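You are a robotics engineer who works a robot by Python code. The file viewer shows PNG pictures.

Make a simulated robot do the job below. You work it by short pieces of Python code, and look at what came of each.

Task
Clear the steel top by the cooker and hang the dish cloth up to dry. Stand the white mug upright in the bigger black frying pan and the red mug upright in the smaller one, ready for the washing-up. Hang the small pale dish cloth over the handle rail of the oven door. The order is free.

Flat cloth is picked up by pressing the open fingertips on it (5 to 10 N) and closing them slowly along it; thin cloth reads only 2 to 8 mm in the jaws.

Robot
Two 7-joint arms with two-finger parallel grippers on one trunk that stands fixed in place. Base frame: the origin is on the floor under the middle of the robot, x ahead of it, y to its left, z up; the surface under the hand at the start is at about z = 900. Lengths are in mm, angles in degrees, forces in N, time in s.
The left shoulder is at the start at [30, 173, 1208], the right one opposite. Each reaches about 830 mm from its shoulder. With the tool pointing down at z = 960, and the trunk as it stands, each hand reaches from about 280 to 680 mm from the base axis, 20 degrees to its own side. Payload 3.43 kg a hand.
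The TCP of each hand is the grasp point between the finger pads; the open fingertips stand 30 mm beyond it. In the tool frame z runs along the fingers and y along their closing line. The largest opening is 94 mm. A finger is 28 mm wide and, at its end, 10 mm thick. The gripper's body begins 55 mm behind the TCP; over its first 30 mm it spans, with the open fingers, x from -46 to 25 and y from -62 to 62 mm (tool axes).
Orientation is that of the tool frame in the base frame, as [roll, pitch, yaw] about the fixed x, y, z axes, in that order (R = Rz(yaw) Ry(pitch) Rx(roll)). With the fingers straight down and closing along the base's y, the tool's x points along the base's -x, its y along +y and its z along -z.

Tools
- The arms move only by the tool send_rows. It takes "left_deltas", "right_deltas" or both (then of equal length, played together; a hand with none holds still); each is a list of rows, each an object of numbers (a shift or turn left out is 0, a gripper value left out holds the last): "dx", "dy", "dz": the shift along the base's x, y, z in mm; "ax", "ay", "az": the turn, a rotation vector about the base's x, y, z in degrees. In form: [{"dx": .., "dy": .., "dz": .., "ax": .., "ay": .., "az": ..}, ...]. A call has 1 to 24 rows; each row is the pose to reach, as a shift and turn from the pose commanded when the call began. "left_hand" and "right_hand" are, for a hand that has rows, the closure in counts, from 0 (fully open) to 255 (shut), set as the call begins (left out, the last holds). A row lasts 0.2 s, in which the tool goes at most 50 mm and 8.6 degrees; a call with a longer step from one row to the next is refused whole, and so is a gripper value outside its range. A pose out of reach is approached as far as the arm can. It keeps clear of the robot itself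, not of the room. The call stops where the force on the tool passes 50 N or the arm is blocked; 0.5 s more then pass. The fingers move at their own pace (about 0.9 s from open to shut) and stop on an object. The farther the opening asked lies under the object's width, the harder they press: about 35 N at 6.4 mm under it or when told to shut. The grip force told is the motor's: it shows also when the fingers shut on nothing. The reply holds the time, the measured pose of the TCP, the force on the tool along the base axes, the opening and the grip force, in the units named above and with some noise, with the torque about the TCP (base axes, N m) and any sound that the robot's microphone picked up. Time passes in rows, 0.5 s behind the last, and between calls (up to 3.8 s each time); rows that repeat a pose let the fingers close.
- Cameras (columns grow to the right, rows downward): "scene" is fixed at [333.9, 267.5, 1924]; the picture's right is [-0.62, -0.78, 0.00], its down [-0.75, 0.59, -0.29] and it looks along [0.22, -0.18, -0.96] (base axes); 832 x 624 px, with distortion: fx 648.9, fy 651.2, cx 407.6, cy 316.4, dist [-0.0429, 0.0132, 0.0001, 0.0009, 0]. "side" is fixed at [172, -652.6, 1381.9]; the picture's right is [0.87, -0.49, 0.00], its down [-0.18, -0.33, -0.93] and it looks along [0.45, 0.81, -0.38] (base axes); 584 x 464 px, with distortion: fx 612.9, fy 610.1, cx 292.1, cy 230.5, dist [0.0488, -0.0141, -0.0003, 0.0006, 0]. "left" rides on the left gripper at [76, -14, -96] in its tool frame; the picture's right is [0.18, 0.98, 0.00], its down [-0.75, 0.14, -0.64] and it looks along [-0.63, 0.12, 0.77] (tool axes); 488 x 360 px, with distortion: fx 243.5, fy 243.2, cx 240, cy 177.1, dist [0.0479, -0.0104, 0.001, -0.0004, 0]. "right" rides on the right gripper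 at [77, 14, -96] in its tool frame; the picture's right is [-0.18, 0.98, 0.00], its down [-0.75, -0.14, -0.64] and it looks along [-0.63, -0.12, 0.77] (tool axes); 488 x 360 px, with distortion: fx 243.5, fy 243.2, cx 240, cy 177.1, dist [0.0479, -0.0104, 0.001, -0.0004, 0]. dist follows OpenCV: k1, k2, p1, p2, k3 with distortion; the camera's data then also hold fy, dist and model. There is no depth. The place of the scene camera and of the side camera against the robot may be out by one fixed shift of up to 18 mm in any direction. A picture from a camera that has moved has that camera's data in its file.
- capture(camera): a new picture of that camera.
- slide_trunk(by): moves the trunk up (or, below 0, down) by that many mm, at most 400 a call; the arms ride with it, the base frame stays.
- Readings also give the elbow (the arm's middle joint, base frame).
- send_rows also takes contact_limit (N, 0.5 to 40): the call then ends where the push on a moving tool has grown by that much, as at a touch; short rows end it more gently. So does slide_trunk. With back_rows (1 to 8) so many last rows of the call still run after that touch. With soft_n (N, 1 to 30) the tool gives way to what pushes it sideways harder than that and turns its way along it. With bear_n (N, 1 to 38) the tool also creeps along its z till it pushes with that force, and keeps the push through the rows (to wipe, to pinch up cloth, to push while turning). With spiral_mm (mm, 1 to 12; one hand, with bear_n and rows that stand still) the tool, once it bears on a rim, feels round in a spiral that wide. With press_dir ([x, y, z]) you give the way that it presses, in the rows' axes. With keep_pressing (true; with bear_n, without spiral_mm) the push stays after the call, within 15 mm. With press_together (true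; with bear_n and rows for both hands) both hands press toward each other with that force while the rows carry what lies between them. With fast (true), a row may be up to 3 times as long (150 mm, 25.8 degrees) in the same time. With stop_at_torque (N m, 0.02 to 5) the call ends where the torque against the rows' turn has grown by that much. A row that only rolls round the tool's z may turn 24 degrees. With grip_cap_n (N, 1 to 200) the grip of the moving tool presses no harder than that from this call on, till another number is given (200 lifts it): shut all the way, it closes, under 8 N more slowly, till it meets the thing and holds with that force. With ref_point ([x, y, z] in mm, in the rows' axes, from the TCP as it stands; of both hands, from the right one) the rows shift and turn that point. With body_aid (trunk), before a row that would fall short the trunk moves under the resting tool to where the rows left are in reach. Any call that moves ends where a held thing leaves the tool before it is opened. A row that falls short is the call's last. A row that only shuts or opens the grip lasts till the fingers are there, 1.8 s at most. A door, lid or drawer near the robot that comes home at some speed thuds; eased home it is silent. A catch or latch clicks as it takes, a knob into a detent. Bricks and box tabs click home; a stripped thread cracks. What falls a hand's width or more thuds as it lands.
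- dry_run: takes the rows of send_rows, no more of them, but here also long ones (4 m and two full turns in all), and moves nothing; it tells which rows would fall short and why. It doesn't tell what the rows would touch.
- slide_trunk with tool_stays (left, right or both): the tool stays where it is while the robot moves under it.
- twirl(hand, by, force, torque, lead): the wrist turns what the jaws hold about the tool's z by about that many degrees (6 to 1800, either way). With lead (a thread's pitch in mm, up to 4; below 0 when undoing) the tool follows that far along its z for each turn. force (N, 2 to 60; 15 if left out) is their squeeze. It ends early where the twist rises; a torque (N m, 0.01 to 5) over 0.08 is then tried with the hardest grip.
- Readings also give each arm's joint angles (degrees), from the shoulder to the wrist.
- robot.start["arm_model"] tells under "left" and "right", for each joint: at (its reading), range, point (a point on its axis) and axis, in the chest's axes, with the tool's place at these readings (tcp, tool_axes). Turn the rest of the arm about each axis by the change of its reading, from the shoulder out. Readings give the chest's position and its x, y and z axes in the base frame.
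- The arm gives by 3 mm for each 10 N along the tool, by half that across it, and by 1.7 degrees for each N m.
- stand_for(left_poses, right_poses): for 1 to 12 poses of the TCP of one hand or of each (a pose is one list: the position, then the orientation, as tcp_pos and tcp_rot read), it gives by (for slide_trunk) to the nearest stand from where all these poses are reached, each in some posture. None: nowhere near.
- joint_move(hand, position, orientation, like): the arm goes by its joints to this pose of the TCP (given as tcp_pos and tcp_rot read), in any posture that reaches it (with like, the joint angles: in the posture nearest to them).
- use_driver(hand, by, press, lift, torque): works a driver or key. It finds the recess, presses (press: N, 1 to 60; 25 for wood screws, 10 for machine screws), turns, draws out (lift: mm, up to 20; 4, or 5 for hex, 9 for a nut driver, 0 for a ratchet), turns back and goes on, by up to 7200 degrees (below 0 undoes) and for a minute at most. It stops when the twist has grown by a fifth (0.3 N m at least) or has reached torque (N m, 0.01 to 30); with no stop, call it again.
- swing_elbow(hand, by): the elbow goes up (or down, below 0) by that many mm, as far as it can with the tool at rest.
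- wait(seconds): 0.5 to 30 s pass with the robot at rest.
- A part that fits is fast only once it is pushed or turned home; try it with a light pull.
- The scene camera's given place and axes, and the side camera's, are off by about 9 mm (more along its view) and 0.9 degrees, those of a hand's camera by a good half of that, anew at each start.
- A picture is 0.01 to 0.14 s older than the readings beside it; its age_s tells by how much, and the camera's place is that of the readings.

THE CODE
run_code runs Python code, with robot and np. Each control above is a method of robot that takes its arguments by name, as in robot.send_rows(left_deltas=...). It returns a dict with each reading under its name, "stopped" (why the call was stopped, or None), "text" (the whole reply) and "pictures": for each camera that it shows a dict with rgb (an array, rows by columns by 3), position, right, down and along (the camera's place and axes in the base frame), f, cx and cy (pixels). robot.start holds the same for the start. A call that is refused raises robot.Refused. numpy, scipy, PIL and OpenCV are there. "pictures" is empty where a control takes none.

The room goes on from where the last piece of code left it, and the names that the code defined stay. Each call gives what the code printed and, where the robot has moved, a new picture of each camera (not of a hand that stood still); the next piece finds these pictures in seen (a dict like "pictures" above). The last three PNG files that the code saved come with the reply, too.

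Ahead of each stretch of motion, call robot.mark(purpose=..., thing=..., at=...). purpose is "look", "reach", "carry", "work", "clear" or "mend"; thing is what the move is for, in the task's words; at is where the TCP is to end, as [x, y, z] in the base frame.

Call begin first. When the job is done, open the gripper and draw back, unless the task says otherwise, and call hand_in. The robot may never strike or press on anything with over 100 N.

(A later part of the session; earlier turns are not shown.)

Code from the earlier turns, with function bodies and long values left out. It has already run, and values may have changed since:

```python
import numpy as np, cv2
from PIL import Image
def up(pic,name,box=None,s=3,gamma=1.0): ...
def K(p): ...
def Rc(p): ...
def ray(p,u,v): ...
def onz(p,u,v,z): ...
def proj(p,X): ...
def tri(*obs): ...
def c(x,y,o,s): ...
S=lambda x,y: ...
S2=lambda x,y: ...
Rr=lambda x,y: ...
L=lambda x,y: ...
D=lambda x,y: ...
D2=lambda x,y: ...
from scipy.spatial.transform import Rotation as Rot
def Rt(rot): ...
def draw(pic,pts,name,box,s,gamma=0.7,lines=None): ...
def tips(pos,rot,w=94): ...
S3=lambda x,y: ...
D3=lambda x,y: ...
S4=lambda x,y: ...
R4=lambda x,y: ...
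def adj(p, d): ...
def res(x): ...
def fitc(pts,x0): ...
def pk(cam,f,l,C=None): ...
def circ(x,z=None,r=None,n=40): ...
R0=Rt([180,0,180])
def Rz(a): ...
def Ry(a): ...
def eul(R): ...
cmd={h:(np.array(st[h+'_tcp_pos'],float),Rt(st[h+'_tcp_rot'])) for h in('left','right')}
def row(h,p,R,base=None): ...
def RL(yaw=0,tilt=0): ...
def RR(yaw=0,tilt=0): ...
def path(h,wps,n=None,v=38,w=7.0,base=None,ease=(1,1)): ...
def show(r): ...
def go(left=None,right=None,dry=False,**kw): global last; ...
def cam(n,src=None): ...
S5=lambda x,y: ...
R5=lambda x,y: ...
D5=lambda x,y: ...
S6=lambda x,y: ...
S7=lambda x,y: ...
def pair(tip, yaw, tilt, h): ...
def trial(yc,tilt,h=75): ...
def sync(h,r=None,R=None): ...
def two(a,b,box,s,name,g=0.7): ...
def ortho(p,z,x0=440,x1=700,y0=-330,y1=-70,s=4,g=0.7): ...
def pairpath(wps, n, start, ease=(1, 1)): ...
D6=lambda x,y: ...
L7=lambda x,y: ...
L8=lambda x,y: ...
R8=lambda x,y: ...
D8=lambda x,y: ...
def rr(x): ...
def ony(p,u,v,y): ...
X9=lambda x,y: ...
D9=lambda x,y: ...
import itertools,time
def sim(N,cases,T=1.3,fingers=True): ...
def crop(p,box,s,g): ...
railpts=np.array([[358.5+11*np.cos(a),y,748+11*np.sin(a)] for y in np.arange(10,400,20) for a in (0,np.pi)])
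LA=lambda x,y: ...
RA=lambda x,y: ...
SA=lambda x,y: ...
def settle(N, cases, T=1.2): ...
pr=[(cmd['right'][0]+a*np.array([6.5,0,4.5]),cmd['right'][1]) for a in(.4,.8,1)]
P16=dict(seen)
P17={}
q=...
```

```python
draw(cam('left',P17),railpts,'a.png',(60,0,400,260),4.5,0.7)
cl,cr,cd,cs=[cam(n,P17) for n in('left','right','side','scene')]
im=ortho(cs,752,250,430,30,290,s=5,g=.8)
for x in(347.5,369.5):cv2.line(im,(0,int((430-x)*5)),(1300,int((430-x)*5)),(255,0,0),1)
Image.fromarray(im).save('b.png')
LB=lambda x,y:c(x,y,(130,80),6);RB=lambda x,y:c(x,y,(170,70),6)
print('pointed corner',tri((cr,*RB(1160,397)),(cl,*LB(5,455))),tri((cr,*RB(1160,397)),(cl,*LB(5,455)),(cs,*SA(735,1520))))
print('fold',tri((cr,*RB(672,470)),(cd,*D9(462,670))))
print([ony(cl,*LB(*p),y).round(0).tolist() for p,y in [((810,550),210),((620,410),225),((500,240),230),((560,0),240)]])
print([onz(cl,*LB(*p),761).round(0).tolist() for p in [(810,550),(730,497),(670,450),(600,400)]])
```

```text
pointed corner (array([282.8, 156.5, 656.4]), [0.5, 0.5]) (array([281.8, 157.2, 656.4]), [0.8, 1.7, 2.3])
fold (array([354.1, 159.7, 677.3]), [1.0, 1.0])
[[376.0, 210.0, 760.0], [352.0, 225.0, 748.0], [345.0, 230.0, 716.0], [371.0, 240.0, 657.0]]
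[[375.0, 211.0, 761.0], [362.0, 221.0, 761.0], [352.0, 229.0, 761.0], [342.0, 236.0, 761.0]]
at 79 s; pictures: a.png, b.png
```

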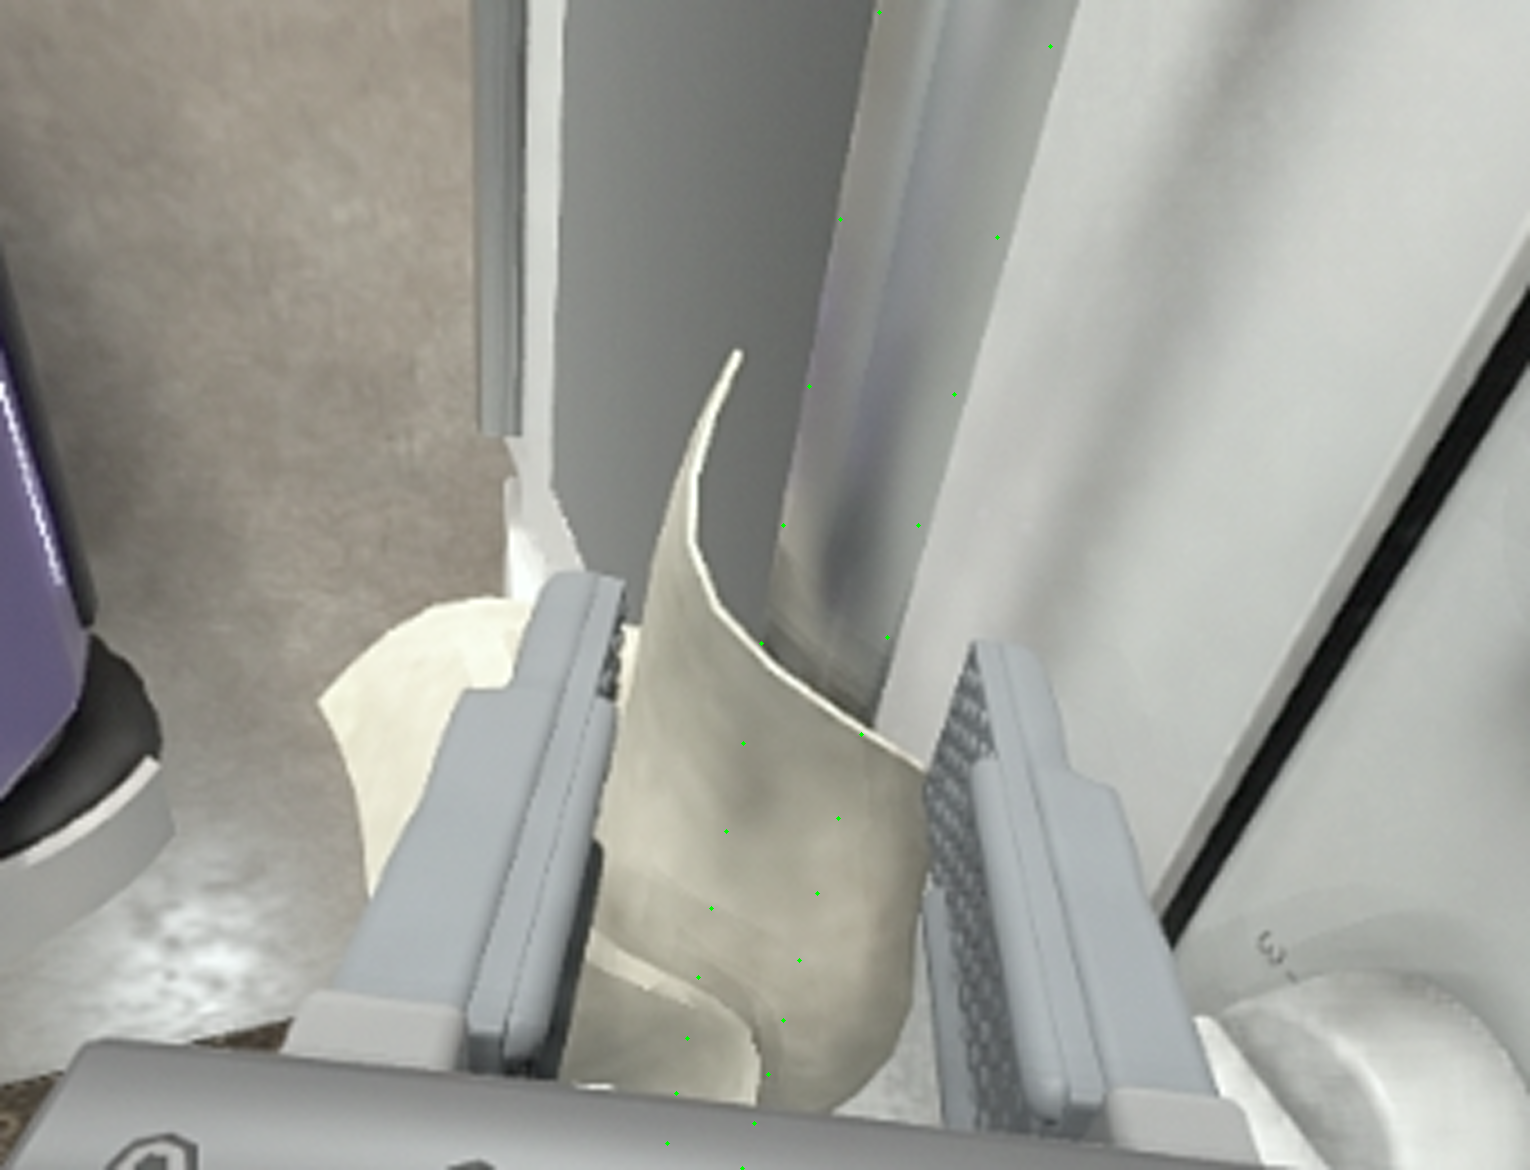

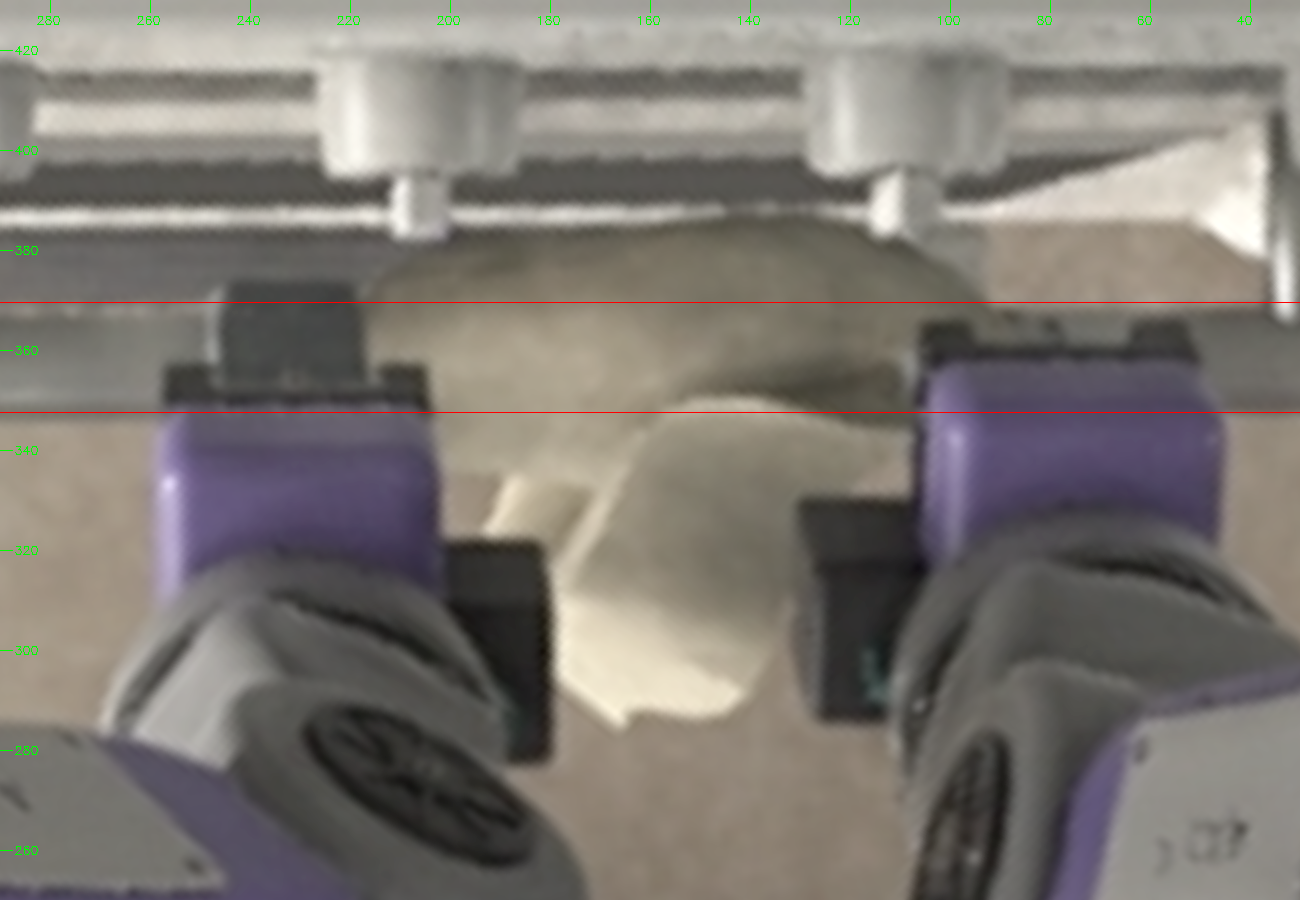

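```python
NN=5;LC=49.3
ix=lambda i,j:i*NN+j      # i: row from the near edge, j: column from the right edge
REST=np.array([[i*LC,j*LC,0] for i in range(NN) for j in range(NN)],float)
def mesh(dg):
    tr=[]
    for i in range(NN-1):
        for j in range(NN-1):
            a,b,c_,d=ix(i,j),ix(i+1,j),ix(i+1,j+1),ix(i,j+1)
            tr+=[(a,b,c_),(a,c_,d)] if dg==0 else [(a,b,d),(b,c_,d)]
    ed={}
    for t in tr:
        for k in range(3): ed.setdefault(tuple(sorted((t[k],t[(k+1)%3]))),[]).append(t[(k+2)%3])
    E=np.array(list(ed));Q=np.zeros((25,25))
    cot=lambda a,b:a@b/np.linalg.norm(np.cross(a,b))
    for (a,b),o in ed.items():
        if len(o)==2:
            x0,x1,x2,x3=REST[[a,b,*o]];e0=x1-x0
            c1,c2,c3,c4=cot(e0,x2-x0),cot(e0,x3-x0),cot(-e0,x2-x1),cot(-e0,x3-x1)
            k=np.array([c3+c4,c1+c2,-c1-c3,-c2-c4]);Q[np.ix_([a,b,*o],[a,b,*o])]+=np.outer(k,k)
    return np.array(tr),E,Q
class Cloth:
    def __init__(s,dg,mu,beta,X):
        s.tr,s.E,s.Q=mesh(dg);s.mu=np.array(mu,float)[:,None];s.kb=(np.array(beta,float)*9810/LC)[:,None];B=len(mu)
        s.X=np.repeat(np.array(X,float).T[:,None,:],B,1).copy();s.V=np.zeros_like(s.X)   # 3,B,25
        n=len(s.E);s.Ia=np.zeros((n,25));s.Ib=np.zeros((n,25));s.Ia[np.arange(n),s.E[:,0]]=1;s.Ib[np.arange(n),s.E[:,1]]=1;s.Dm=s.Ib-s.Ia
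        s.L0=np.linalg.norm(REST[s.E[:,1]]-REST[s.E[:,0]],axis=1)
        s.Sm=np.vstack([np.eye(25),(s.Ia+s.Ib)/2,s.Ia*.75+s.Ib*.25,s.Ia*.25+s.Ib*.75])
    def copy(s):
        import copy;return copy.deepcopy(s)
    def run(s,T,pins=None,damp=1.0,rail=True,knobs=False,dt=3e-4):
        X,V=s.X,s.V;a_,b_=s.E.T;n=int(T/dt)
        for k in range(n):
            F=-damp*V-s.kb*(X@s.Q);F[2]-=9810
            d=X[...,b_]-X[...,a_];dv=V[...,b_]-V[...,a_];l=np.sqrt((d*d).sum(0));e=d/l
            F-=(e*(1.5e5*(l-s.L0)+80*(dv*e).sum(0)))@s.Dm
            if rail:
                ax,az=X[0][:,a_]-358.5,X[2][:,a_]-748;t=np.clip(-(ax*d[0]+az*d[2])/(d[0]**2+d[2]**2+1e-6),0,1)
                px,pz=ax+t*d[0],az+t*d[2];di=np.sqrt(px*px+pz*pz);pen=13-di;on=pen>0
                if on.any():
                    nr=np.array([px/di,0*px,pz/di]);v=V[...,a_]+t*dv;vn=(v*nr).sum(0);fn=np.maximum(pen*1.5e5-150*vn,0)*on
                    vt=v-vn*nr;sp=np.sqrt((vt*vt).sum(0))+1e-9;f=fn*nr-vt/sp*np.minimum(s.mu*fn,sp*900)
                    F+=(f*(1-t))@s.Ia+(f*t)@s.Ib
                pen=(X[0]-np.where(X[2]<800,404,412))*(X[2]<885);fn=np.maximum(pen*3e5+200*V[0],0)*(pen>0);F[0]-=fn
                sp=np.sqrt(V[1]**2+V[2]**2)+1e-9;F[1:]-=V[1:]/sp*np.minimum(s.mu*fn,sp*2000)
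            if knobs:
                Pq=X@s.Sm.T;ky=np.clip(np.round((Pq[1]-28.4)/90.6),0,4)*90.6+28.4
                rel=np.array([np.minimum(Pq[0]-401,0),Pq[1]-ky,Pq[2]-833]);di=np.sqrt((rel*rel).sum(0))+1e-9;pen=np.maximum(22-di,0)
                F+=(rel/di*pen*3e4)@s.Sm
            if pins is not None:
                for (i,tgt,nrm) in pins((k+1)/n):
                    if nrm is None: F[:,:,i]+=6e5*(np.array(tgt).reshape(3,-1)-X[:,:,i])-600*V[:,:,i]*.3
                    else:
                        off=((np.array(tgt).reshape(3,-1)-X[:,:,i])*nrm[:,None]).sum(0);F[:,:,i]+=nrm[:,None]*(off*3e3)
            V+=F*dt;X+=V*dt
    def P(s,b): return s.X[:,b].T
def rpins(tip,R):
    # right pinch: the right edge's near half folded in the pads; tool -x points into the cloth
    x,y,z=R.T;tip=np.array(tip,float)
    return [(ix(2,0),tip+16*x+2*z+0*y,None),(ix(1,0),tip-2*x-44*z,None),(ix(0,0),tip+14*x+3*z+2*y,None),
            (ix(2,1),tip,y),(ix(1,1),tip,y),(ix(0,1),tip+2*y,y)]
def lpins(tip,R):
    x,y,z=R.T;tip=np.array(tip,float)
    return [(ix(2,4),tip+26*x+2*z,None),(ix(1,4),tip-10*x-32*z,None)]
def both(q):
    (pl_,Rl),(pr_,Rr_)=pair(q[:3],q[3],q[4],q[5]);return lpins(pl_+30*Rl[:,2],Rl),rpins(pr_+30*Rr_[:,2],Rr_)
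def lerp(a,b,t): t=t*t*(3-2*t);return np.array(a,float)*(1-t)+np.array(b,float)*t
import matplotlib
```

```text
Traceback (most recent call last):
  File "code59", line 68, in <module>
    import matplotlib
ModuleNotFoundError: No module named 'matplotlib'
at 79 s; pictures: none, as the robot has not moved
```

```python
def view(cl_,bs,name,cen=(350,165,740),s=1.1,W=300,titles=None):
    rows=[]
    for ax_ in ('xz','yz','yx'):
        ims=[]
        for b in bs:
            P=cl_.P(b);im=np.full((W+40,W,3),255,np.uint8)
            def pt(p):
                p=(np.array(p)-cen)*s
                u,v={'xz':(p[0],-p[2]),'yz':(-p[1],-p[2]),'yx':(-p[1],-p[0])}[ax_];return (int(W/2+u),int(W/2+20+v))
            if ax_=='xz': cv2.circle(im,pt((358.5,0,748)),int(11*s),(150,150,150),-1);cv2.line(im,pt((406,0,500)),pt((406,0,885)),(150,150,150),2);cv2.rectangle(im,pt((381,0,814)),pt((412,0,852)),(190,190,190),1)
            else: cv2.line(im,pt((358.5,10,748)),pt((358.5,398,748)),(200,200,200),int(22*s))
            for a,b2 in cl_.E:
                da=abs(a-b2);col=(200,200,255) if da in(4,6) else (0,0,0)
                if da in(1,5) and((a//5==b2//5 and a//5 in(0,4))or(a%5==b2%5 and a%5 in(0,4))):col=(220,0,0)
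                cv2.line(im,pt(P[a]),pt(P[b2]),col,1)
            for nm,i in(('C',0),('A',4),('D',20),('B',24)):cv2.putText(im,nm,pt(P[i]),0,.5,(0,130,0),2)
            cv2.putText(im,ax_+' '+(titles[b] if titles else str(b)),(2,12),0,.42,(0,0,200));ims.append(im)
        rows.append(np.hstack(ims))
    im=np.vstack(rows)
    if name:Image.fromarray(im).save(name)
    return im
PAR=[(mu,b) for mu in(.3,.6,1.0) for b in(.08,.2,.45)];TT=['mu%.1f b%.2f'%p for p in PAR]
def start_shape(q):
    Lp,Rp=both(q);X=np.zeros((25,3))
    for j in range(5):
        y=q[1]-86+j*45;X[ix(2,j)]=(q[0],y,q[2]);X[ix(3,j)]=(q[0],y,q[2]-49);X[ix(4,j)]=(q[0],y,q[2]-98)
        y2=q[1]-68+j*32;X[ix(1,j)]=(q[0]-8*(j%2),y2,q[2]+42);X[ix(0,j)]=(q[0]-(3 if j==0 else 25),y2-12,q[2]-5)
    return X
qA=np.array([368,164.5,860,0,20,68.5]);qB=np.array([366,164.5,812,0,21,68.5]);qC=np.array([344,164,765,0,21,68])
HIST={}
t0=time.time()
for dg in(0,1):
    m=Cloth(dg,[p[0] for p in PAR],[p[1] for p in PAR],start_shape(qA))
    pa=sum(both(qA),[]);m.run(.8,lambda t:pa,damp=12,rail=False)
    print(dg,'hang A',m.X[:,4,4].round(),'B',m.X[:,4,24].round(),'D',m.X[:,4,20].round())
    cache={}
    def mv(q0,q1,which=(0,1)):
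        def f(t):
            k=(id(f),int(t*200))
            if k not in cache: bb=both(lerp(q0,q1,k[1]/200));cache[k]=sum([bb[w] for w in which],[])
            return cache[k]
        cache.clear();return f
    m.run(.5,mv(qA,qB),damp=5);m.run(.8,mv(qB,qC),damp=5);m1=m.copy()
    pr_=both(qC)[1];m.run(1.0,lambda t:pr_,damp=2);m2=m.copy()
    qD=qC+[6.5,0,3,0,0,0];m.run(.4,mv(qC,qD,(1,)),damp=2);pr_=both(qD)[1];m.run(1.2,lambda t:pr_,damp=2)
    HIST[dg]=(m1,m2,m)
    for b in range(9):print(TT[b],'A',m.X[:,b,4].round(),'B',m.X[:,b,24].round(),'D',m.X[:,b,20].round())
print(time.time()-t0)
view(HIST[0][2],[0,1,2,4,5,7],'a.png',titles=TT,W=260,s=1);view(HIST[1][2],[0,1,2,4,5,7],'b.png',titles=TT,W=260,s=1)
Image.fromarray(np.hstack([view(HIST[d][0],[3,4,5],None,titles=TT,W=260,s=1) for d in(0,1)])).save('c.png')
```

```text
0 hang A [387. 213. 852.] B [349. 275. 765.] D [370.  80. 759.]
mu0.3 b0.08 A [265. 178. 644.] B [308. 149. 576.] D [339.  39. 679.]
mu0.3 b0.20 A [246. 156. 647.] B [311. 171. 577.] D [336.  37. 680.]
mu0.3 b0.45 A [250. 188. 654.] B [314. 187. 581.] D [337.  34. 681.]
mu0.6 b0.08 A [263. 143. 643.] B [312. 175. 577.] D [375. 122. 706.]
mu0.6 b0.20 A [249. 151. 646.] B [313. 175. 577.] D [339.  37. 679.]
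mu0.6 b0.45 A [252. 188. 654.] B [313. 181. 579.] D [339.  34. 681.]
mu1.0 b0.08 A [306. 139. 639.] B [306. 121. 578.] D [338.  39. 679.]
mu1.0 b0.20 A [249. 159. 647.] B [315. 174. 577.] D [335.  37. 680.]
mu1.0 b0.45 A [250. 180. 653.] B [314. 181. 579.] D [336.  34. 681.]
1 hang A [404. 216. 876.] B [354. 264. 761.] D [333.  70. 766.]
mu0.3 b0.08 A [412. 241. 800.] B [327. 185. 735.] D [350.  73. 768.]
mu0.3 b0.20 A [412. 235. 801.] B [328. 191. 736.] D [350.  73. 769.]
mu0.3 b0.45 A [404. 269. 733.] B [328. 152. 722.] D [401.  90. 702.]
mu0.6 b0.08 A [412. 234. 803.] B [327. 186. 735.] D [350.  72. 769.]
mu0.6 b0.20 A [399. 265. 717.] B [329. 157. 734.] D [348.  63. 766.]
mu0.6 b0.45 A [257. 200. 654.] B [306. 168. 575.] D [351.  29. 686.]
mu1.0 b0.08 A [412. 224. 804.] B [330. 195. 735.] D [349.  73. 771.]
mu1.0 b0.20 A [412. 236. 800.] B [328. 191. 735.] D [350.  74. 768.]
mu1.0 b0.45 A [245. 176. 649.] B [300. 149. 573.] D [349.  31. 684.]
14.167211055755615
at 79 s; pictures: a.png, b.png, c.png
```

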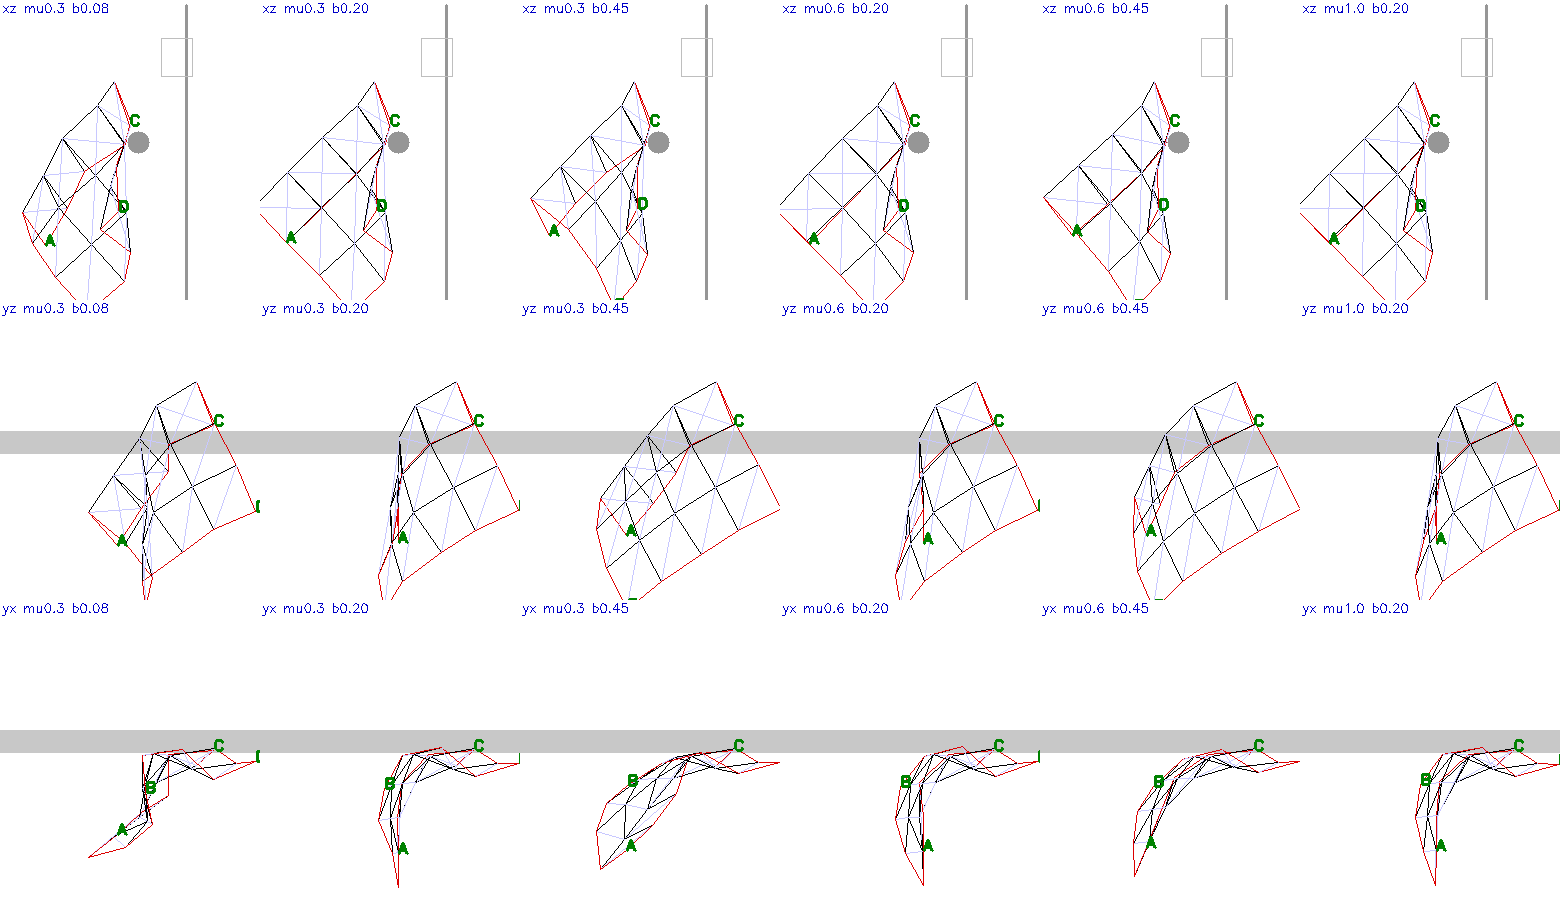

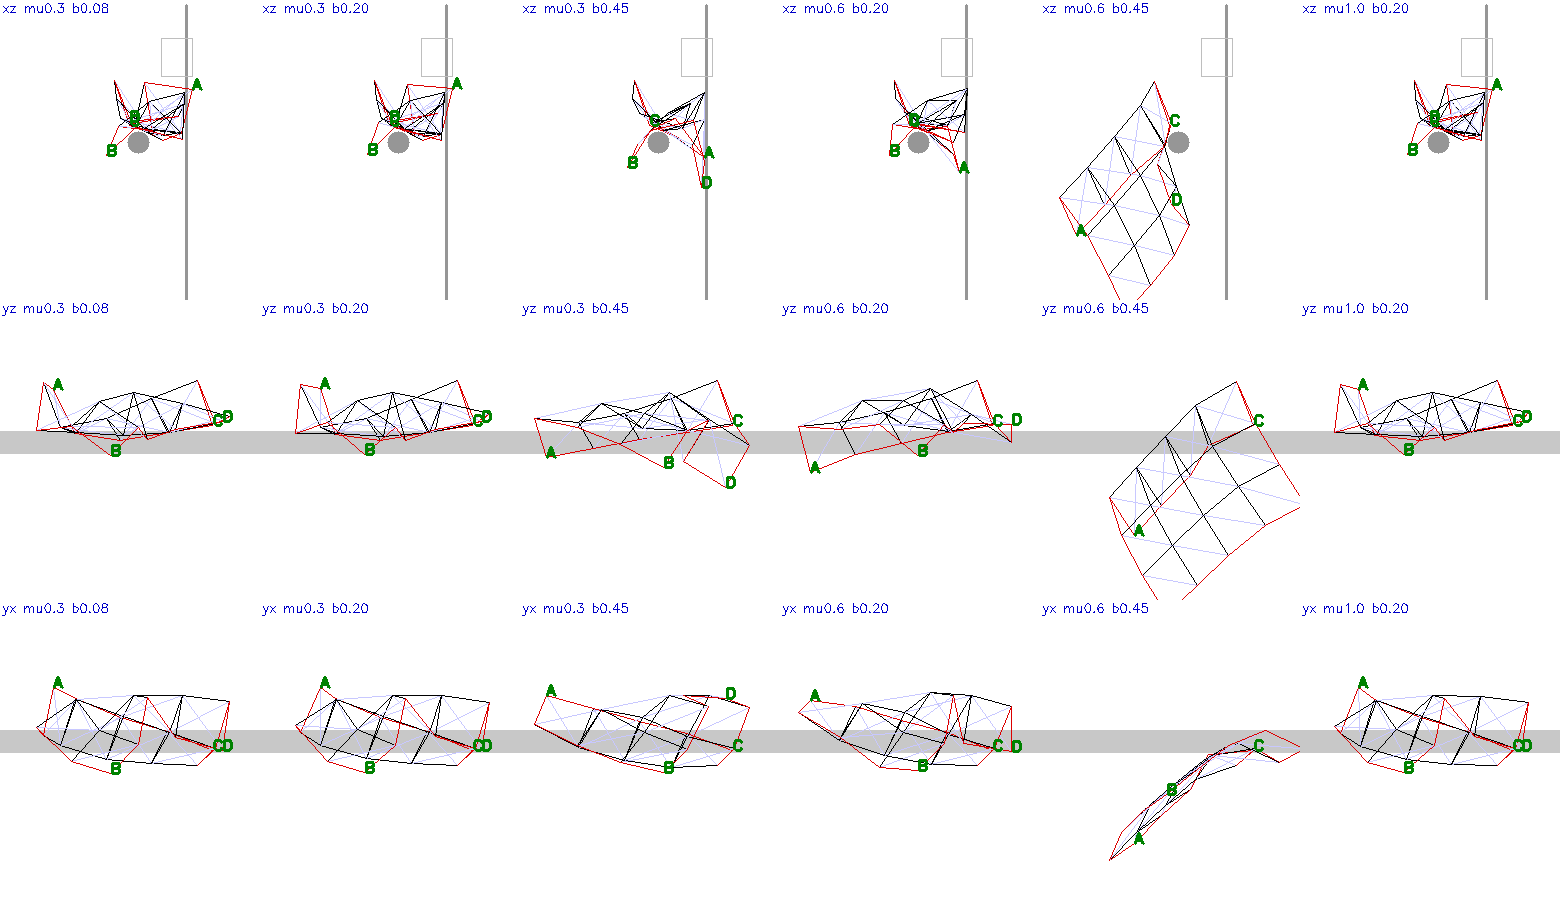

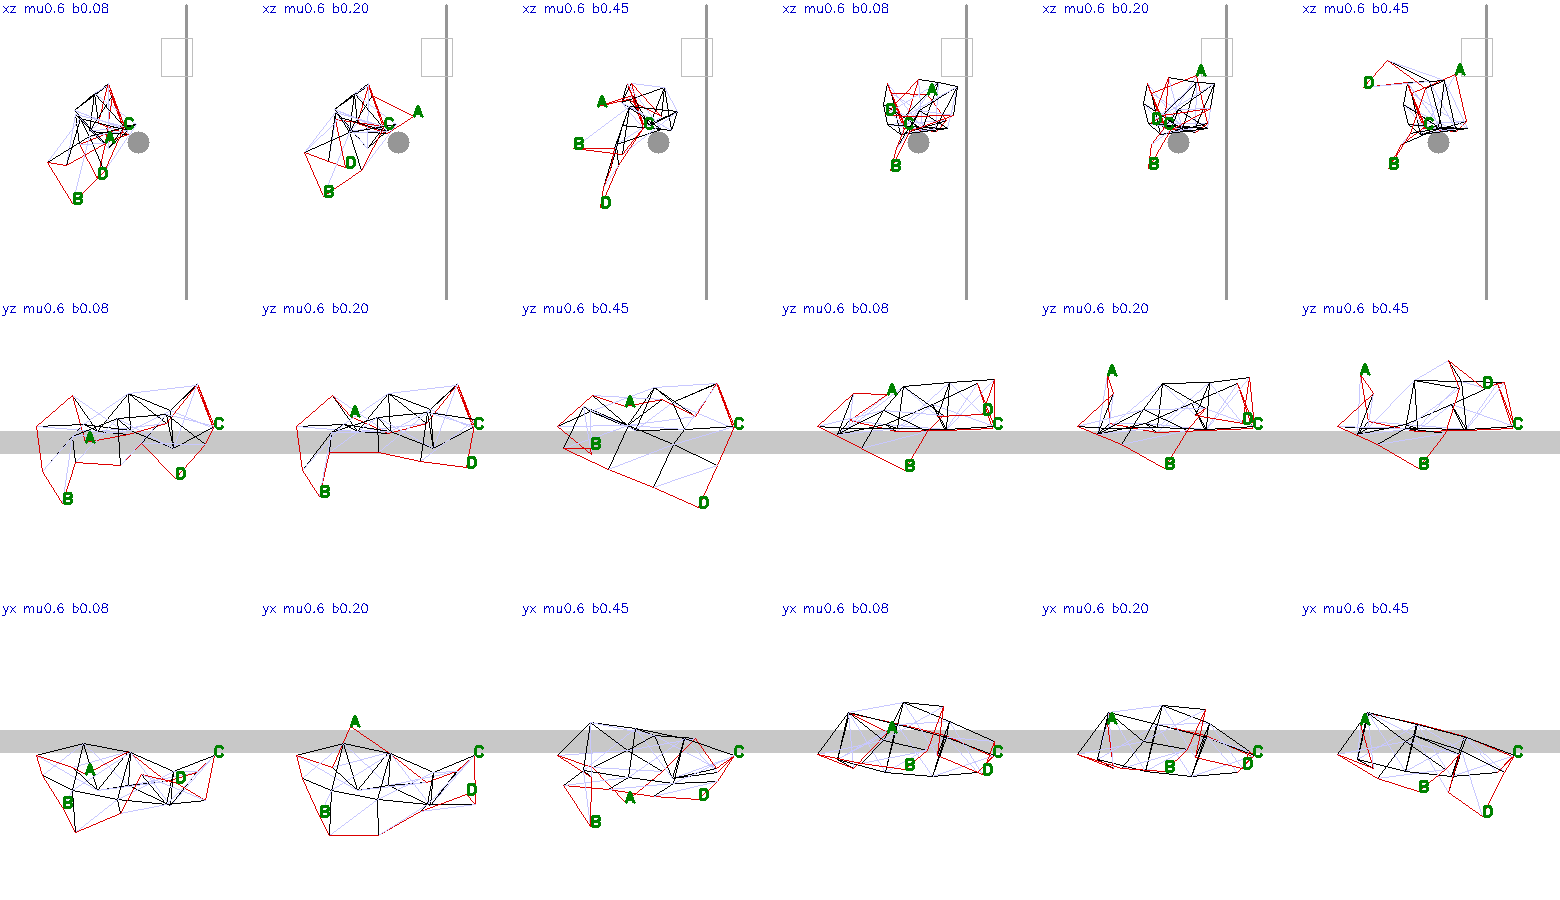

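```python
def Rx(a): return Rot.from_euler('x',a,degrees=True).as_matrix()
def tcp(tip,R): return (np.array(tip,float)-30*R[:,2],R)
sync('left');sync('right')
pr=path('right',[((322,95,865),RR(0,21)),((322,75,1010),RR(-10,12)),((360,-30,1165),RR(-48,4)),((430,-190,1235),RR(-90,0))],n=24)
pl=path('left',[((312,240,855),RL(0,21)),((330,280,990),RL(0,12)),((410,230,1110),Rx(-18)@RL(0,3)),((490,70,1130),Rx(-45)@RL(0,0))],n=24)
print(go(left=pl,right=pr,dry=True))
for a,b in list(zip(pl,pr))[::2]:print(a[0].round(),b[0].round())
# the poses that follow
RLt=Rx(-45)@RL();RRt=Rx(55)@RR()
seqL=[pl[7],pl[15],pl[-1],tcp((510,-165,1020),RLt),tcp((500,-140,1100),RLt),tcp((480,-100,1200),RL()),tcp((480,-100,1200),RL()),tcp((480,-100,1150),RL())]
seqR=[pr[7],pr[15],pr[-1],pr[-1],tcp((430,-230,1210),R0),tcp((470,-330,1150),Rx(30)@RR(-30)),tcp((480,-190,1040),RRt),tcp((480,-260,1150),RR())]
print(go(left=seqL,right=seqR,dry=True))
```

```text
every row is in reach
[331. 232. 799.] [338.  95. 803.]
[317. 236. 831.] [325.  95. 843.]
[313. 246. 879.] [322.  93. 905.]
[318. 265. 930.] [322.  84. 969.]
[327. 279. 978.] [ 322.   70. 1026.]
[ 343.  276. 1025.] [ 330.   45. 1079.]
[ 372.  259. 1074.] [ 344.   11. 1126.]
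[ 404.  236. 1106.] [ 359.  -27. 1163.]
[ 428.  207. 1117.] [ 374.  -65. 1189.]
[ 452.  166. 1124.] [ 392. -107. 1212.]
[ 474.  114. 1129.] [ 413. -153. 1228.]
[ 488.   75. 1130.] [ 428. -186. 1235.]
every row is in reach
at 79 s; pictures: scene, side
```

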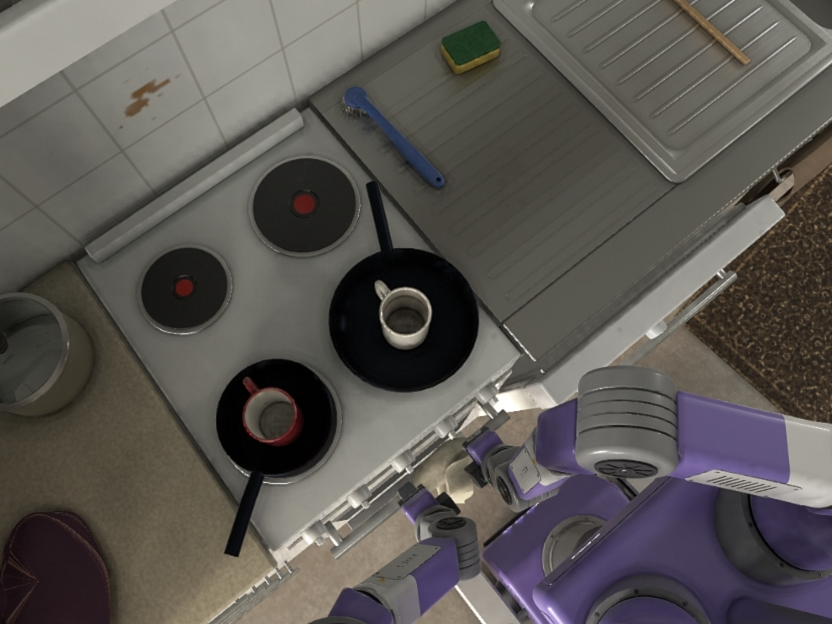

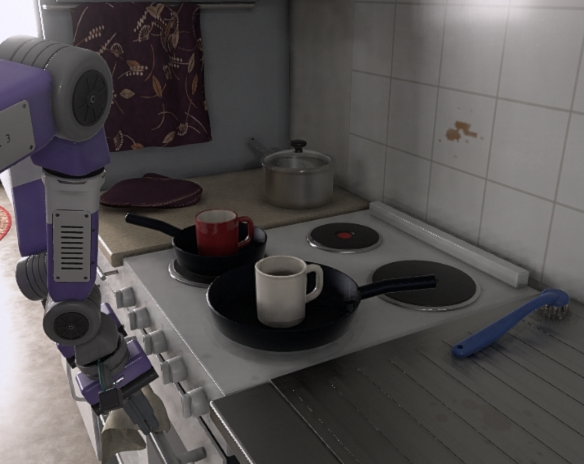

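```python
robot.mark(purpose='mend',thing='dish cloth',at=[430,-190,1235])
r=go(left=pl,right=pr)
```

```text
stopped: None t 84.2
left [489.6, 70.1, 1129.4] [-179.9, 45.0, 90.4] F [0.4, -0.1, -0.4] T [0.03, 0.01, 0.03] w 45.7 gf 0.1 el [242.4, 338.0, 1390.9] q [29.2, 40.4, 38.6, 96.7, 1.5, 48.6, -88.8]
right [430.5, -188.8, 1231.5] [-179.8, 0.1, 179.8] F [0.1, 0.9, -0.5] T [0.04, 0.0, -0.01] w 3.0 gf 4.7 el [144.7, -258.5, 1499.9] q [-11.4, 15.1, -2.9, 97.6, -20.4, 71.7, 15.9]
   left joints allow a turn about the tool's z of: [130.0, -300.0]
   right joints allow a turn about the tool's z of: [160.0, -190.0]
   trunk travel left (down, up): [-325.0, 85.0]
   chest position: [0.0, -0.6, 1208.1]
at 84 s; pictures: scene, right, left, side
```

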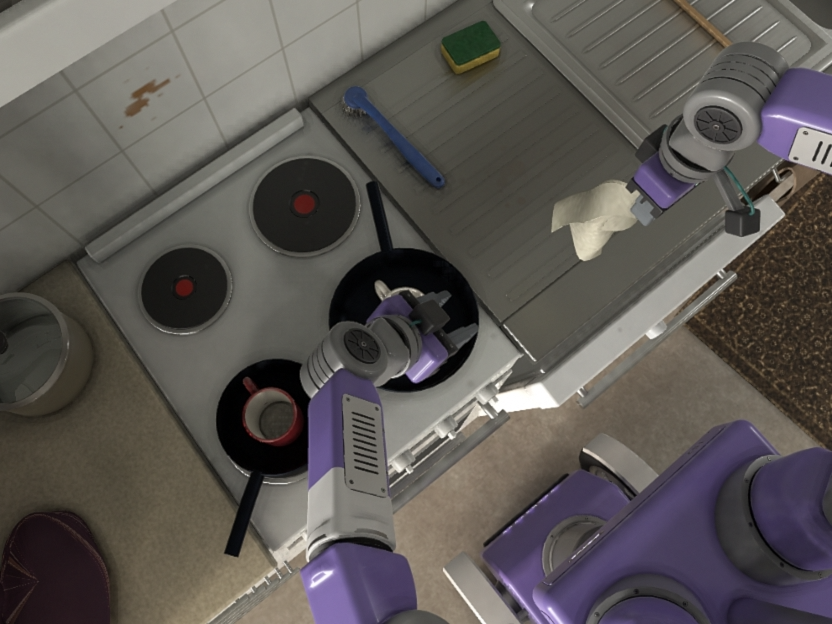

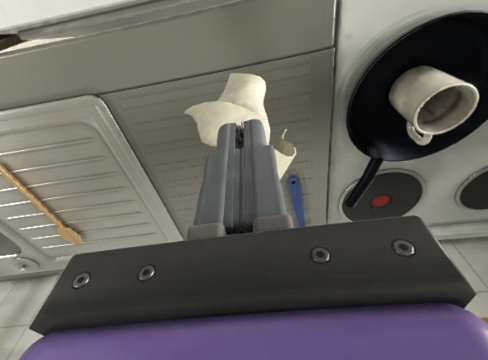

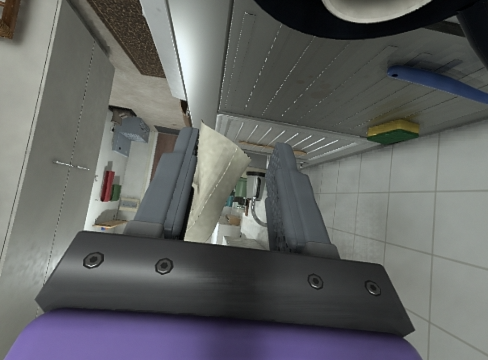

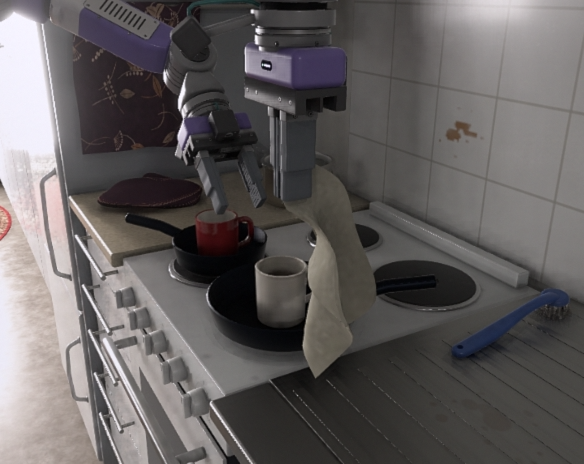

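```python
def caps(names=('left','right','side','scene')): return {n:robot.capture(camera=n)['pictures'][n] for n in names}
P18a=dict(seen);P18=caps()
Image.fromarray(np.hstack([crop(P['side'],(260,140,400,400),5,.7) for P in(P18a,P18)])).save('a.png')
Image.fromarray(np.vstack([crop(P18['scene'],(520,160,680,280),7,.9),crop(P18['right'],(160,55,320,195),7,1.1)])).save('b.png')
Image.fromarray(crop(P18['left'],(150,95,310,255),7,.9)).save('c.png')
```

```text
at 86 s; pictures: a.png, b.png, c.png
```

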